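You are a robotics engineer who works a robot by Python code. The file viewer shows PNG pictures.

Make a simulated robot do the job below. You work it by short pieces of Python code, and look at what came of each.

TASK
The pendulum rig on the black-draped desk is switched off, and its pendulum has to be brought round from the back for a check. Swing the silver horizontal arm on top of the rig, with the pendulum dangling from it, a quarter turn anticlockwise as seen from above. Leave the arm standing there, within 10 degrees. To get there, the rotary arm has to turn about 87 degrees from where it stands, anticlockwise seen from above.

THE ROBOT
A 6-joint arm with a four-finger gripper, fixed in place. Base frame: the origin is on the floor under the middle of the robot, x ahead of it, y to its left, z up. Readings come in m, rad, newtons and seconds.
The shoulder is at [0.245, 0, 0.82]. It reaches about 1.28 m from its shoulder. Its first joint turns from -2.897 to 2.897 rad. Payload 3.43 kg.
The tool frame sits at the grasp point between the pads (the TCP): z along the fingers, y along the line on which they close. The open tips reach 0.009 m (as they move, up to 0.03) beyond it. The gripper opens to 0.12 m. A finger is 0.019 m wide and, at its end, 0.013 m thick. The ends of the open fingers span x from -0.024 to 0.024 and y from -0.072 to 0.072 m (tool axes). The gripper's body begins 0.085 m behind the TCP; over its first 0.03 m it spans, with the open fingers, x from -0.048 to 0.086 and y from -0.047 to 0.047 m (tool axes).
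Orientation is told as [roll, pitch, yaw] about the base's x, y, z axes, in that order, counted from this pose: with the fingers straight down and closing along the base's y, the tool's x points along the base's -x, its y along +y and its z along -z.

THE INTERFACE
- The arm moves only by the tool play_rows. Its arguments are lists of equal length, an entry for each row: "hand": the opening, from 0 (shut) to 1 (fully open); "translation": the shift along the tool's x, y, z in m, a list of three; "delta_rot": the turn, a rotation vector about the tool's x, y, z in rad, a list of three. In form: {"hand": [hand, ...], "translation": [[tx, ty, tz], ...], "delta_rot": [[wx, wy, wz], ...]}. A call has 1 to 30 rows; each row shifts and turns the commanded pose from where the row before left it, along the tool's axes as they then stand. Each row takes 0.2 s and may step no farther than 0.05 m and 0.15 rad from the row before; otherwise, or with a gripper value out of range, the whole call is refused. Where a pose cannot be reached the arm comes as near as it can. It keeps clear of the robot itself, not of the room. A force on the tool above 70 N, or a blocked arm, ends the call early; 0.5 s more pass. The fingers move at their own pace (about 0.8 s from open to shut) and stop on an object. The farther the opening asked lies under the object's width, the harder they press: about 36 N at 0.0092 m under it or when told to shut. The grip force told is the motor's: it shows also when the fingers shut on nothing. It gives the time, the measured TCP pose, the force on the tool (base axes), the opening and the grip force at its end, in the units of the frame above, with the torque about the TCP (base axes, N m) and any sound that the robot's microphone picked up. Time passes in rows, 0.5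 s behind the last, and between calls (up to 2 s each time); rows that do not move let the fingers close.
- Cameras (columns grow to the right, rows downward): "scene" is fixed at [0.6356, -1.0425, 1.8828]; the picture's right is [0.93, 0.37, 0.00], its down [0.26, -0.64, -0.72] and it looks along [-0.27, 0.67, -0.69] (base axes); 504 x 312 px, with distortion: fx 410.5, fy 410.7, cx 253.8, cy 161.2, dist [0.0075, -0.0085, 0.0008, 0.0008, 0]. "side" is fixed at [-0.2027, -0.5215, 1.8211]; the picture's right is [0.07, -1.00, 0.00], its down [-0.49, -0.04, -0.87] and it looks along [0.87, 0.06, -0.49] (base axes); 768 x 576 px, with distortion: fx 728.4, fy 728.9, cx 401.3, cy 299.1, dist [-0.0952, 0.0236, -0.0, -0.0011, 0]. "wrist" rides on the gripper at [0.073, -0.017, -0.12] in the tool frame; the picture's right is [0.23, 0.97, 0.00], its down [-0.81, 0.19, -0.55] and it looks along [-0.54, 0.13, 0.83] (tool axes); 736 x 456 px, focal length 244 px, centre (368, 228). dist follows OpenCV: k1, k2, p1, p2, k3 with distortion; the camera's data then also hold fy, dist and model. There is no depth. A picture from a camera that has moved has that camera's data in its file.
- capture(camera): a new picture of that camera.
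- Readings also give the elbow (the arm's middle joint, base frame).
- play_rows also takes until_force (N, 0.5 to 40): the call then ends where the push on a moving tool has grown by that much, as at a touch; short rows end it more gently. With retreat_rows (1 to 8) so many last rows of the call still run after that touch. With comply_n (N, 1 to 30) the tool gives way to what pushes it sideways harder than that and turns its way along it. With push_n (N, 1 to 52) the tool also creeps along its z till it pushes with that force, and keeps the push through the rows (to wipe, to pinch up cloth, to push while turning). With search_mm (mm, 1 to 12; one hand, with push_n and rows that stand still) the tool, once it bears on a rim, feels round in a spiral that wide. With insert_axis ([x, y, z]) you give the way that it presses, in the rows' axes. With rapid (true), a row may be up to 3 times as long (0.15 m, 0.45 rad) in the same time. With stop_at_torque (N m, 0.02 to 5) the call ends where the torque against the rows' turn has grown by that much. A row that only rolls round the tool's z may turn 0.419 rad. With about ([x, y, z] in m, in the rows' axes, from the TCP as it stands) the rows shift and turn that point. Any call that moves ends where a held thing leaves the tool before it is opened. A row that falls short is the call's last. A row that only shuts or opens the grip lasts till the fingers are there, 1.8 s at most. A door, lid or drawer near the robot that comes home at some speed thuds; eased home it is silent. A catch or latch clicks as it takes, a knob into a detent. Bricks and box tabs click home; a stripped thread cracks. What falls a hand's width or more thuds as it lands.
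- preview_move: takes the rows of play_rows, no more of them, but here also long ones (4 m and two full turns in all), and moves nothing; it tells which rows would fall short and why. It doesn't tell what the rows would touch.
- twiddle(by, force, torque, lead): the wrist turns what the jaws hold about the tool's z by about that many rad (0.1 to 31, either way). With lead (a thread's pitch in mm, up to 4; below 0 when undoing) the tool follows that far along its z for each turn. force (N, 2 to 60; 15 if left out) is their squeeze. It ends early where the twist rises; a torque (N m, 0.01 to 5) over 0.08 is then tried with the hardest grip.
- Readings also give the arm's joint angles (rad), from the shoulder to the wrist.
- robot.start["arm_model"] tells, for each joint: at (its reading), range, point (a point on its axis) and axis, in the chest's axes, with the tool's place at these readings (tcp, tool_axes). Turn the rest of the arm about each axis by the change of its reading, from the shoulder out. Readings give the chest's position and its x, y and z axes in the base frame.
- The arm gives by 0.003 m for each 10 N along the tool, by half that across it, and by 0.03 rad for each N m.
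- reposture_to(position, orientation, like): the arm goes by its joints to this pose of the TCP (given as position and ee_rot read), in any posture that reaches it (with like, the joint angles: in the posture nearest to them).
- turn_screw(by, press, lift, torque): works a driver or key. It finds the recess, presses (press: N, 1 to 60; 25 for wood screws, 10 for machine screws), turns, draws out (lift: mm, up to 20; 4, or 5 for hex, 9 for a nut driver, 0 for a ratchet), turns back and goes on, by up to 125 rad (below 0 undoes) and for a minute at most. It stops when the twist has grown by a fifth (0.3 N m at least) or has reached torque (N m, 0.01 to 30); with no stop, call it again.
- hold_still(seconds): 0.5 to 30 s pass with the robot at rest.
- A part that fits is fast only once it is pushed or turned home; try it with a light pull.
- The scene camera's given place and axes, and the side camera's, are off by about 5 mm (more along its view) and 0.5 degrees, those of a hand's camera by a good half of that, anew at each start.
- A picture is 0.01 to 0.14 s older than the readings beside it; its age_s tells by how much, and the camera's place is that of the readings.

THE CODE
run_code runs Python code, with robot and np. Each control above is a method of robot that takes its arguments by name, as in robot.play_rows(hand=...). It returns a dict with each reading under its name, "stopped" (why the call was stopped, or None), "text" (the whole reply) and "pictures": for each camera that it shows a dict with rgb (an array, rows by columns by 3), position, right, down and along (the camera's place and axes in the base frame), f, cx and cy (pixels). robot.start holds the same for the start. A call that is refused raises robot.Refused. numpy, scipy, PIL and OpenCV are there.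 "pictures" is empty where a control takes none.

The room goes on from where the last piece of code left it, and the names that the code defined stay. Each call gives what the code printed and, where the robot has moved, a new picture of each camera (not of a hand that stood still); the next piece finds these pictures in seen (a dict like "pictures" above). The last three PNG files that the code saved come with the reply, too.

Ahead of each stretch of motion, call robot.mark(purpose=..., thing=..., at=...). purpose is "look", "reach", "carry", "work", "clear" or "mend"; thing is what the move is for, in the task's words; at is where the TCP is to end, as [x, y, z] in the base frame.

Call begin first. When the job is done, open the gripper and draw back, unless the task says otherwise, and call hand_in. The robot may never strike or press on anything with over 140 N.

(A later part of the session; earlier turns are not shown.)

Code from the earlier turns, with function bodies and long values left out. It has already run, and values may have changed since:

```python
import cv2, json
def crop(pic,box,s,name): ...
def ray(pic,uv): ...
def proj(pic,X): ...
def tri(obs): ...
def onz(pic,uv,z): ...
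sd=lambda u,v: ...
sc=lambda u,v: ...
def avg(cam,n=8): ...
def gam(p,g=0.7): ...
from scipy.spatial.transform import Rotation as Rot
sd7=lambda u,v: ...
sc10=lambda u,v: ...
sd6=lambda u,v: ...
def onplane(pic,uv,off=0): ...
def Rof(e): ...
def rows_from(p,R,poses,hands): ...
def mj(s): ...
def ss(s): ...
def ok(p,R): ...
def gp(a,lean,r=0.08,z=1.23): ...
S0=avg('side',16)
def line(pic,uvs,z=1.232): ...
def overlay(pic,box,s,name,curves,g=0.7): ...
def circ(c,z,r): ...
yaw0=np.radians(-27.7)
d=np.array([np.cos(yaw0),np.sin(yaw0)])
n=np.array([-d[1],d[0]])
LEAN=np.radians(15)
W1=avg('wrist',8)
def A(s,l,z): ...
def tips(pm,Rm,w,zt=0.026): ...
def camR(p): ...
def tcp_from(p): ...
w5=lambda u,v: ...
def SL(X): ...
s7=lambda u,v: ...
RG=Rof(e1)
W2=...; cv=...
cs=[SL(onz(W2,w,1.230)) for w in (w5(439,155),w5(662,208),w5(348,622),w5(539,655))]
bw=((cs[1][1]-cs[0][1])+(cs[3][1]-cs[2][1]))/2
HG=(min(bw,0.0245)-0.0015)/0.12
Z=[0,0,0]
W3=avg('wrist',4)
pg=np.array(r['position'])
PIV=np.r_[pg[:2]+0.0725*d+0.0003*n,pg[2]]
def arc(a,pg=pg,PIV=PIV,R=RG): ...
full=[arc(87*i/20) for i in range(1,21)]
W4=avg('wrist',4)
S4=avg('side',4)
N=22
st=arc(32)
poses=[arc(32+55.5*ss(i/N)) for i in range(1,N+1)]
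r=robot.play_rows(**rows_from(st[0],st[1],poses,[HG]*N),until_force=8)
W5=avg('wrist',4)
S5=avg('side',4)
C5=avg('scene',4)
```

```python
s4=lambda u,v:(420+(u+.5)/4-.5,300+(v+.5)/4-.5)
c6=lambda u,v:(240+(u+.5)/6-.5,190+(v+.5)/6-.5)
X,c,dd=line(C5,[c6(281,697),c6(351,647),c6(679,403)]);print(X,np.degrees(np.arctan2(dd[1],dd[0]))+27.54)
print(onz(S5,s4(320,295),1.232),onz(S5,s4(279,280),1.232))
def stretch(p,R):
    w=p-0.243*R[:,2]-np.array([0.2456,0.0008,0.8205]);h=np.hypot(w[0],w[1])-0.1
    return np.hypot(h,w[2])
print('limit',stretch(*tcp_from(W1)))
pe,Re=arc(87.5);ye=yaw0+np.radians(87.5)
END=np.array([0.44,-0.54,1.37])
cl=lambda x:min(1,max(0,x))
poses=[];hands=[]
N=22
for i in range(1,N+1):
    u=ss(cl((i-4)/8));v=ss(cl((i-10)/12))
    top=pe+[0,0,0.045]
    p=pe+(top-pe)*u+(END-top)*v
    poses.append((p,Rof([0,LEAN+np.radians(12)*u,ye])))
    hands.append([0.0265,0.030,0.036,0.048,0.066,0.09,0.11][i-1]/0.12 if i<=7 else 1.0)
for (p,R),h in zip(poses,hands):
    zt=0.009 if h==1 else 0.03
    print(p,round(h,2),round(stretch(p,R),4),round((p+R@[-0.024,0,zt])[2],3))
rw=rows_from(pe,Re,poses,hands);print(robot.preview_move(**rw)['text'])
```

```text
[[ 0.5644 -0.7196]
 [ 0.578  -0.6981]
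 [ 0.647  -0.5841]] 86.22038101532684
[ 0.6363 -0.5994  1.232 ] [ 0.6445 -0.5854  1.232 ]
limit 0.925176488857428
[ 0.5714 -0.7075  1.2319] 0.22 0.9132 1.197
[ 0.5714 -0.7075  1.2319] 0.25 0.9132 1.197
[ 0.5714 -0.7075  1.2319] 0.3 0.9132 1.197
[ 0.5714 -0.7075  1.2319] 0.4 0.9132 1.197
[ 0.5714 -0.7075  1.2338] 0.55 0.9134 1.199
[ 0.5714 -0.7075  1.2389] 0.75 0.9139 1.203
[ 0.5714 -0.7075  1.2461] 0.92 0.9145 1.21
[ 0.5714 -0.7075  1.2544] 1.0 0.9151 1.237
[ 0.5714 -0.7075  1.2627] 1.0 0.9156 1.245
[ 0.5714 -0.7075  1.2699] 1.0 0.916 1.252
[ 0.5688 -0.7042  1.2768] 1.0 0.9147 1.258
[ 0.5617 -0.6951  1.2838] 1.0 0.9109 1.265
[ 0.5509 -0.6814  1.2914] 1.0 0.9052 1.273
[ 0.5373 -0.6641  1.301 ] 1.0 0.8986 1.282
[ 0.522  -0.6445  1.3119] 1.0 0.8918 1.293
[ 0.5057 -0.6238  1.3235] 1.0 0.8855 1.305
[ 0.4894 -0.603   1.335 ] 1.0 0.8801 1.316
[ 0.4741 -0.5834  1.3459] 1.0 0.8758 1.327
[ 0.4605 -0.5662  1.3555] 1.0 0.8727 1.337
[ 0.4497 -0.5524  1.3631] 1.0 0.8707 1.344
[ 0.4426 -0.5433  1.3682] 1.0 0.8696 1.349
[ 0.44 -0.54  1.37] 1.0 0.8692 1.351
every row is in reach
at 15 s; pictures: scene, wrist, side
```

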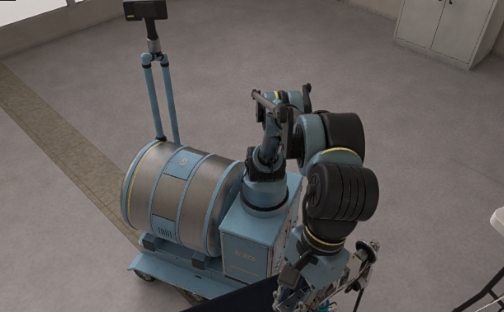

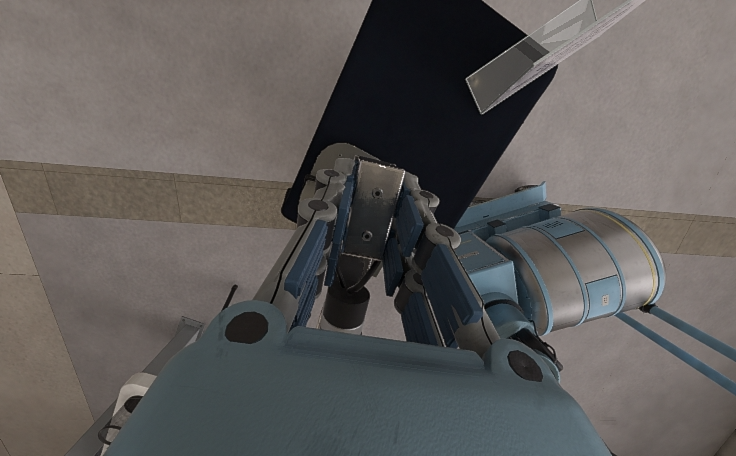

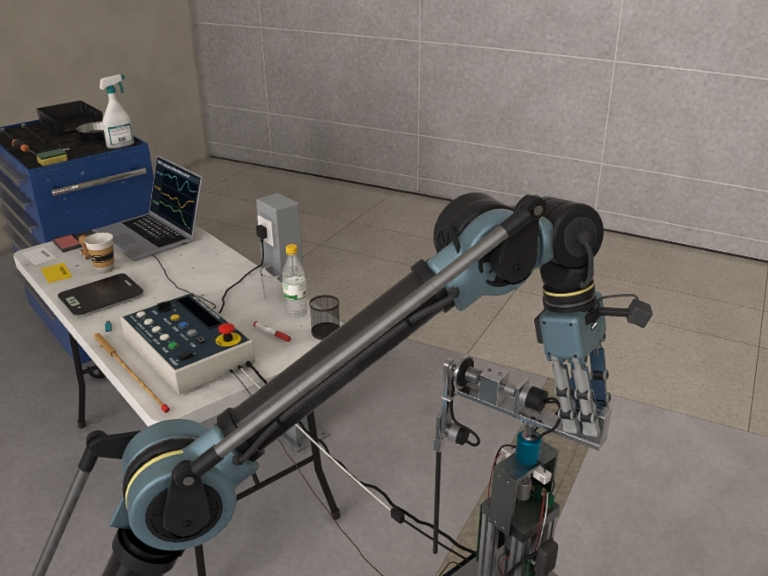

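```python
robot.mark(purpose='clear',thing='silver horizontal arm of the pendulum rig',at=END.tolist())
r=robot.play_rows(**{k:v[:4] for k,v in rw.items()});print(r['text'])
W6=avg('wrist',3);S6=avg('side',3)
crop(gam(W6),(270,110,480,340),4,'a.png');crop(gam(S6),(420,300,640,576),4,'b.png')
```

```text
t: 17.4
position: [0.5723, -0.7057, 1.232]
ee_rot: [0.007, 0.267, 1.044]
ft_force: [0.4, 0.0, -0.4]
mean force: [-0.58, -1.08, 0.13]
moment: [-0.03, 0.02, -0.01]
width: 0.048
gripper_force: 0.1
joint angles: [1.087, 0.538, 0.0, 1.03, -0.22, 1.429, -2.114]
elbow: [0.3613, -0.2245, 1.2496]
joints allow a turn about the tool's z of: [5.061, -0.873]
chest position: [0.2565, 0.0008, 0.8169]
chest axes: [[0.9999, 0.0, -0.0133], [0.0, 1.0, 0.0001], [0.0133, -0.0001, 0.9999]]
at 17 s; pictures: scene, wrist, side, a.png, b.png
```

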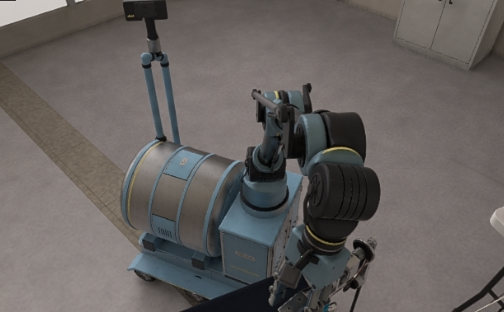

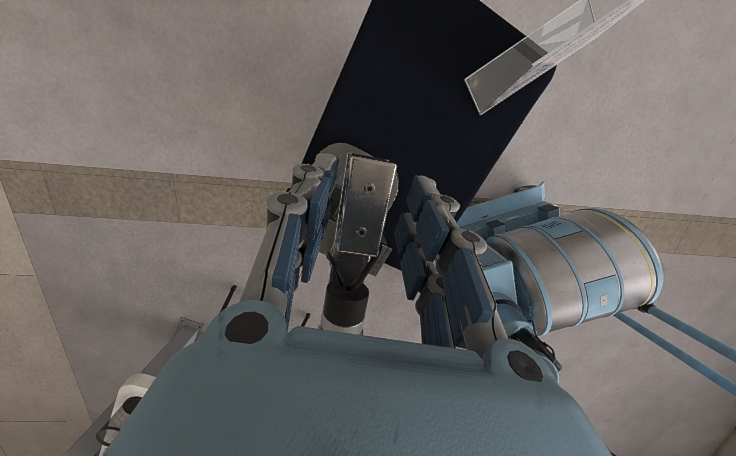

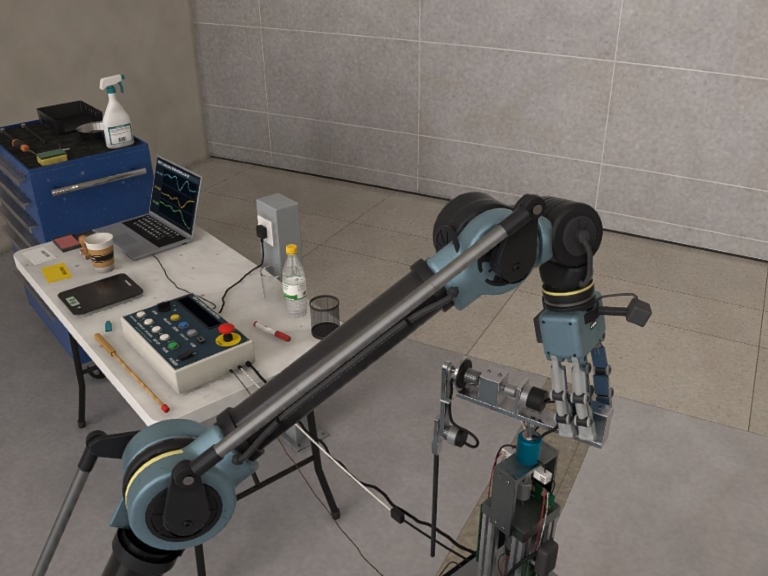

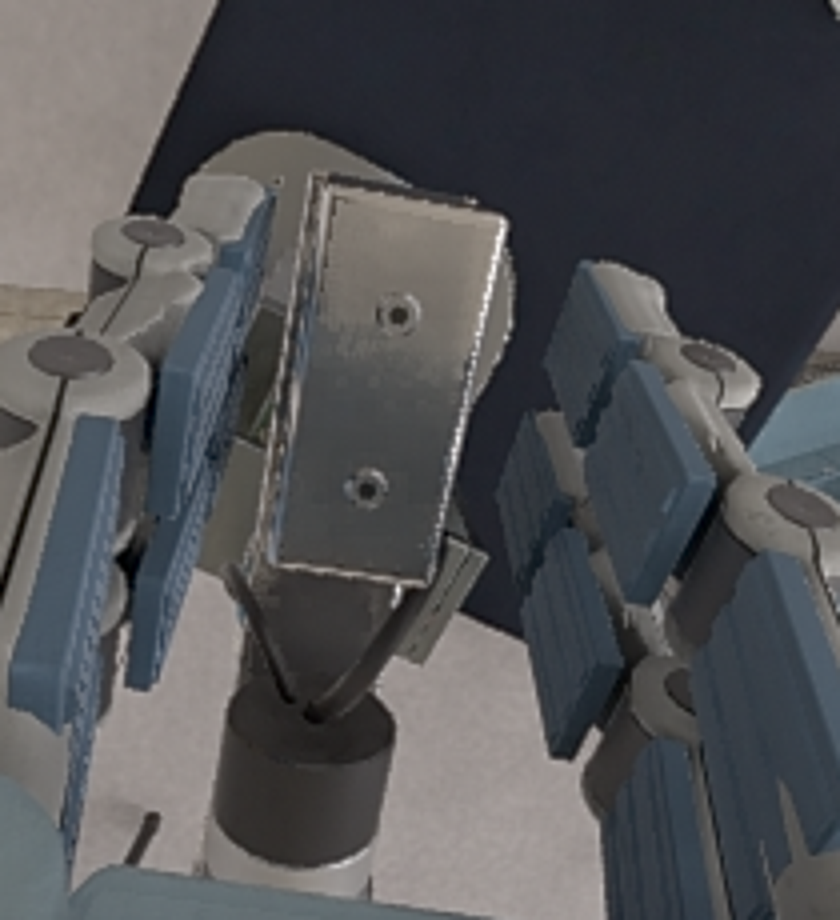

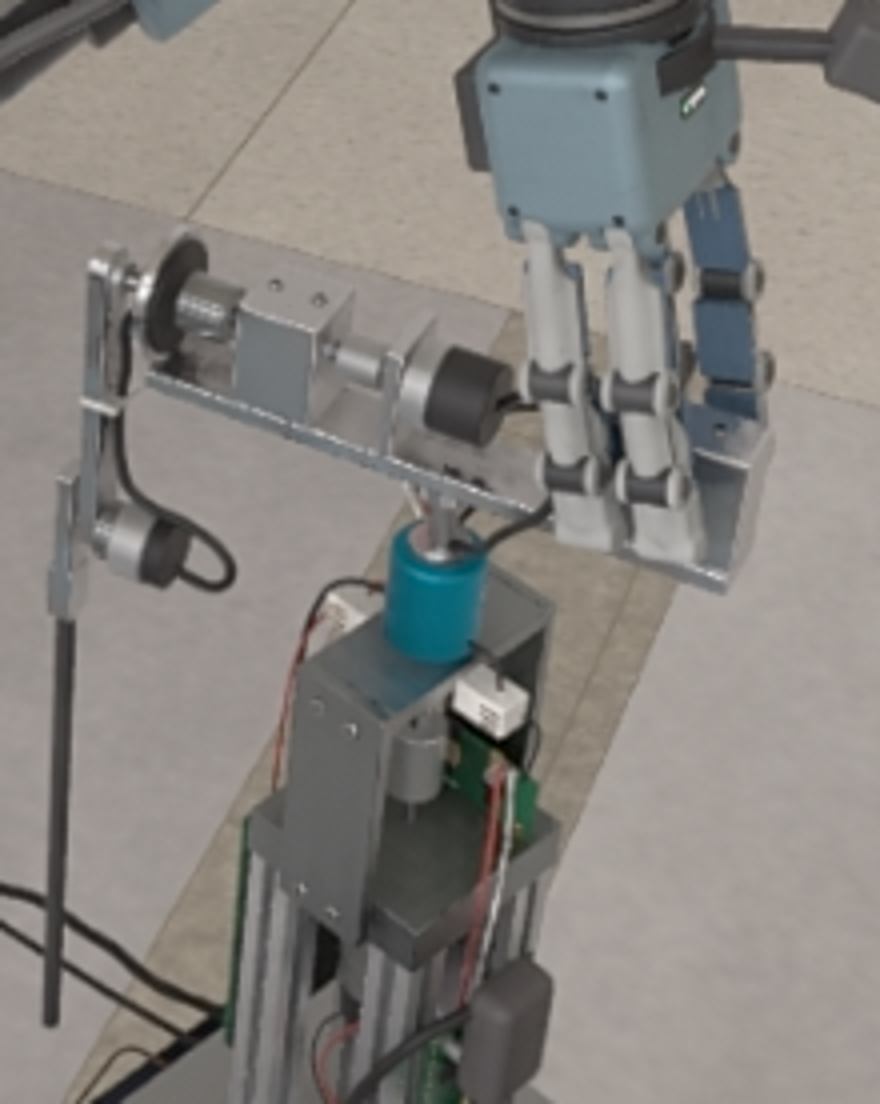

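```python
w4=lambda u,v:(270+(u+.5)/4-.5,110+(v+.5)/4-.5)
def shift(a,b,box):
    f=lambda p:cv2.cvtColor(np.asarray(p['rgb'],np.float32),cv2.COLOR_RGB2GRAY)[box[1]:box[3],box[0]:box[2]]
    return cv2.phaseCorrelate(f(a),f(b))
print(onz(W6,w4(398,315),1.232),onz(W5,w4(430,332),1.232))
h=robot.hold_still(seconds=1.5);print(h['t'])
W7=avg('wrist',3);S7=avg('side',3)
print(shift(W6,W7,(345,170,390,250)),shift(S6,S7,(430,350,510,420)))
crop(gam(W7),(270,110,480,340),4,'a.png');crop(gam(S7),(420,300,640,576),4,'b.png')
```

```text
[ 0.5642 -0.7218  1.232 ] [ 0.5611 -0.7177  1.232 ]
18.9
((0.45780431397628263, 0.06824723152882228), 0.969331617222892) ((-0.00018682757190902066, 0.016922708165765243), 0.9948699517382515)
at 19 s; pictures: scene, wrist, side, a.png, b.png
```

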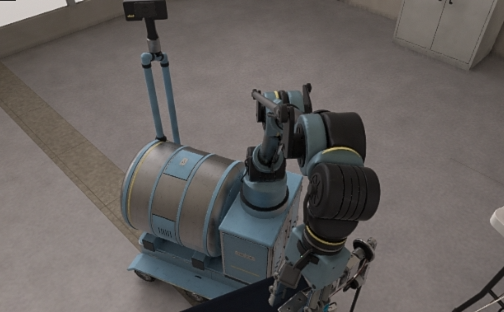

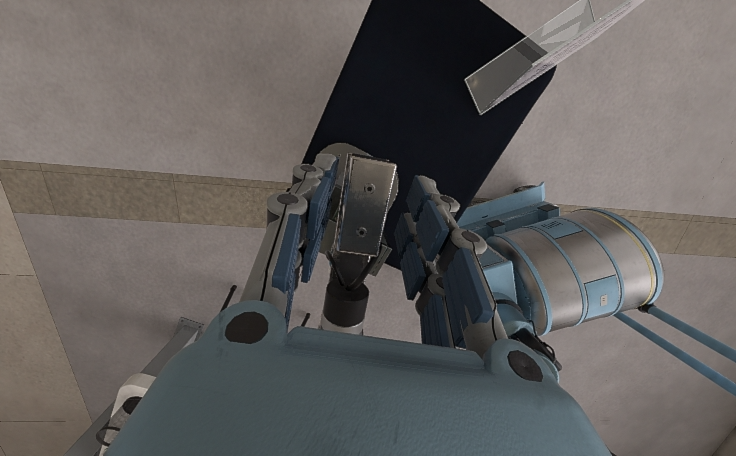

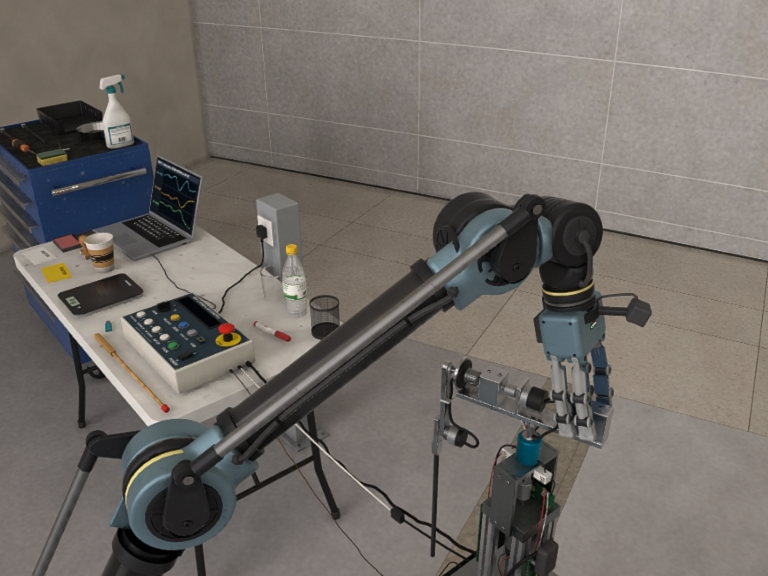

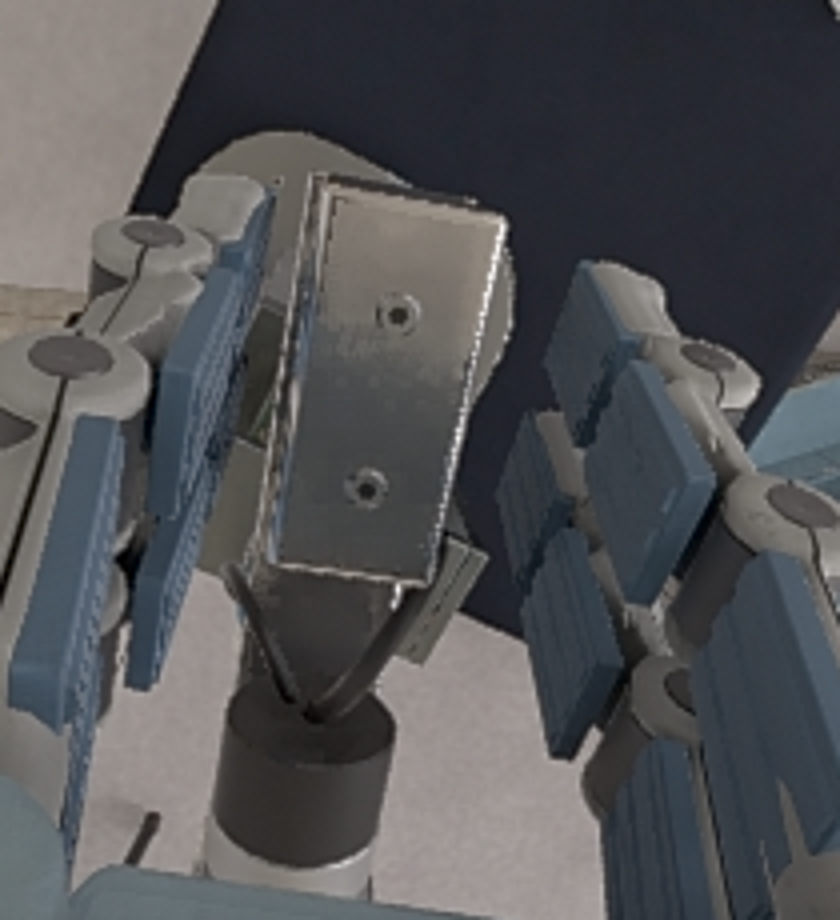

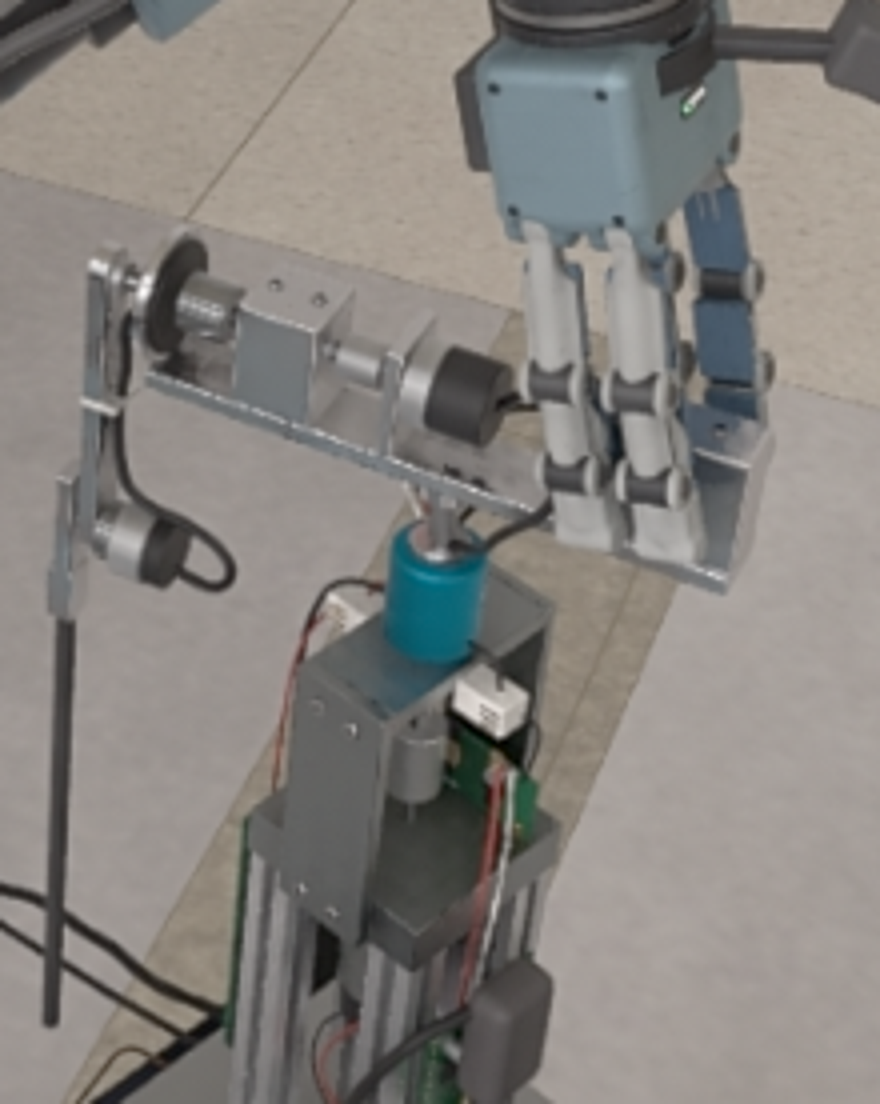

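```python
robot.mark(purpose='clear',thing='silver horizontal arm of the pendulum rig',at=END.tolist())
r=robot.play_rows(**{k:v[4:] for k,v in rw.items()});print(r['text'])
S8=avg('side',6);C8=avg('scene',6)
print(shift(S7,S8,(430,380,480,560)),shift(S0,S8,(480,490,560,576)))
crop(gam(S8),(420,300,640,576),4,'b.png');crop(gam(C8),(265,230,385,312),9,'c.png')
```

```text
t: 23.1
position: [0.4415, -0.5381, 1.3705]
ee_rot: [-0.003, 0.47, 1.038]
ft_force: [1.2, 0.0, 1.2]
moment: [-0.03, -0.01, 0.01]
width: 0.1198
gripper_force: 0.0
joint angles: [1.093, 0.112, 0.0, 0.888, -0.394, 1.319, -2.079]
elbow: [0.2696, -0.047, 1.3158]
joints allow a turn about the tool's z of: [5.061, -0.873]
chest position: [0.2564, 0.0008, 0.817]
chest axes: [[0.9999, 0.0, -0.0133], [0.0, 1.0, 0.0], [0.0133, 0.0, 0.9999]]
((-0.045523457972514336, 0.11187097274302005), 0.9290791048473782) ((0.024467808215291598, -0.031156701110617746), 0.9945811210738288)
at 23 s; pictures: scene, wrist, side, b.png, c.png
```

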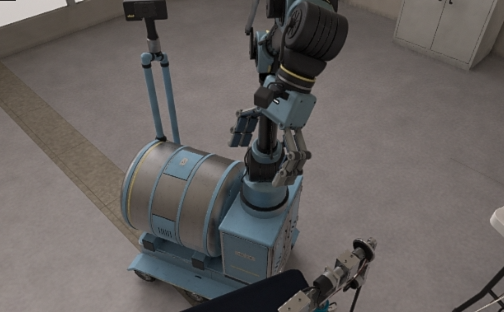

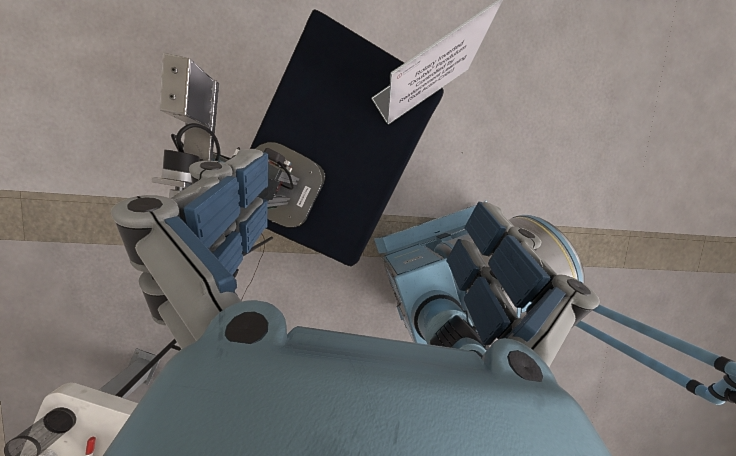

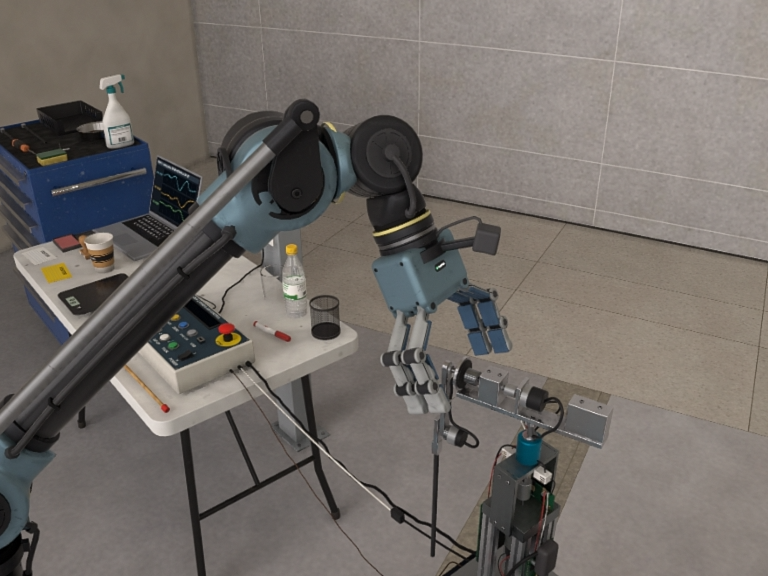

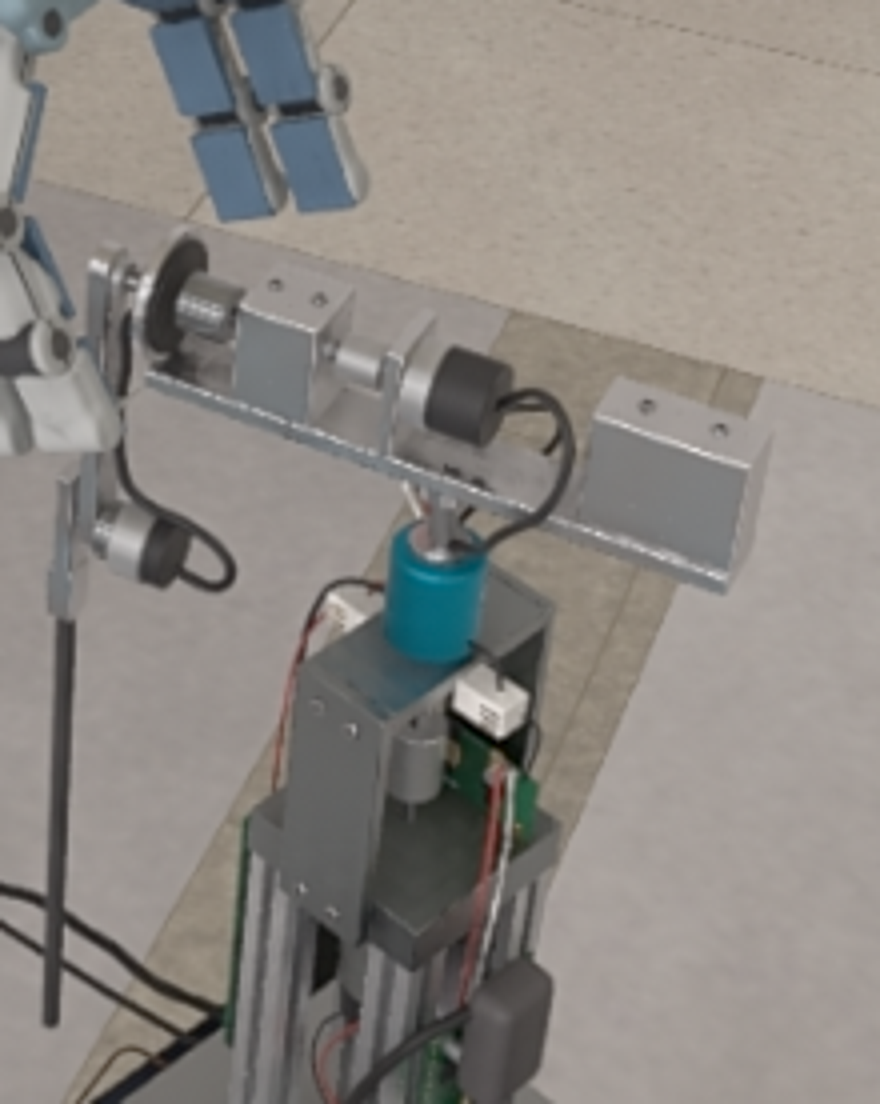

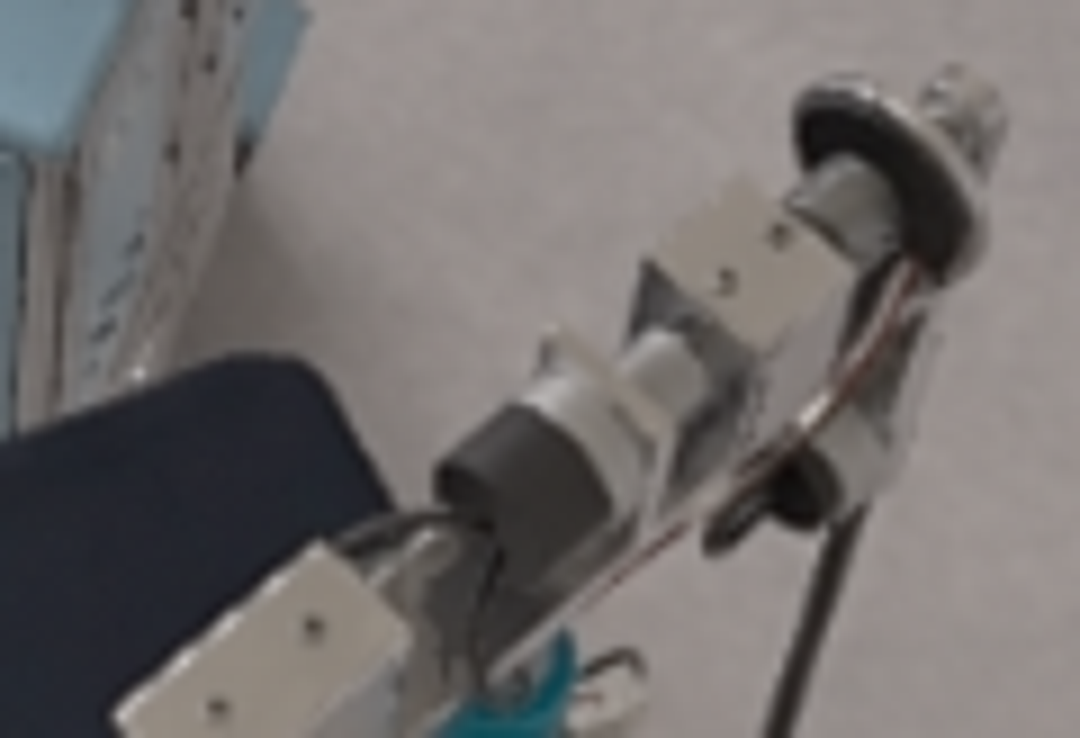

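```python
c9=lambda u,v:(265+(u+.5)/9-.5,230+(v+.5)/9-.5)
for pic,uv,a in ((S8,[s4(720,429),s4(647,406),s4(319,299),s4(275,285)],-27.885),(C8,[c9(219,708),c9(313,627),c9(726,283),c9(780,235)],-27.539)):
    X,c,dd=line(pic,uv);print(np.degrees(np.arctan2(dd[1],dd[0]))-a)
```

```text
90.95394156810039
89.34108713275256
at 23 s; pictures: none, as the robot has not moved
```

Request:
hand_in()

```text
Handed in.
```

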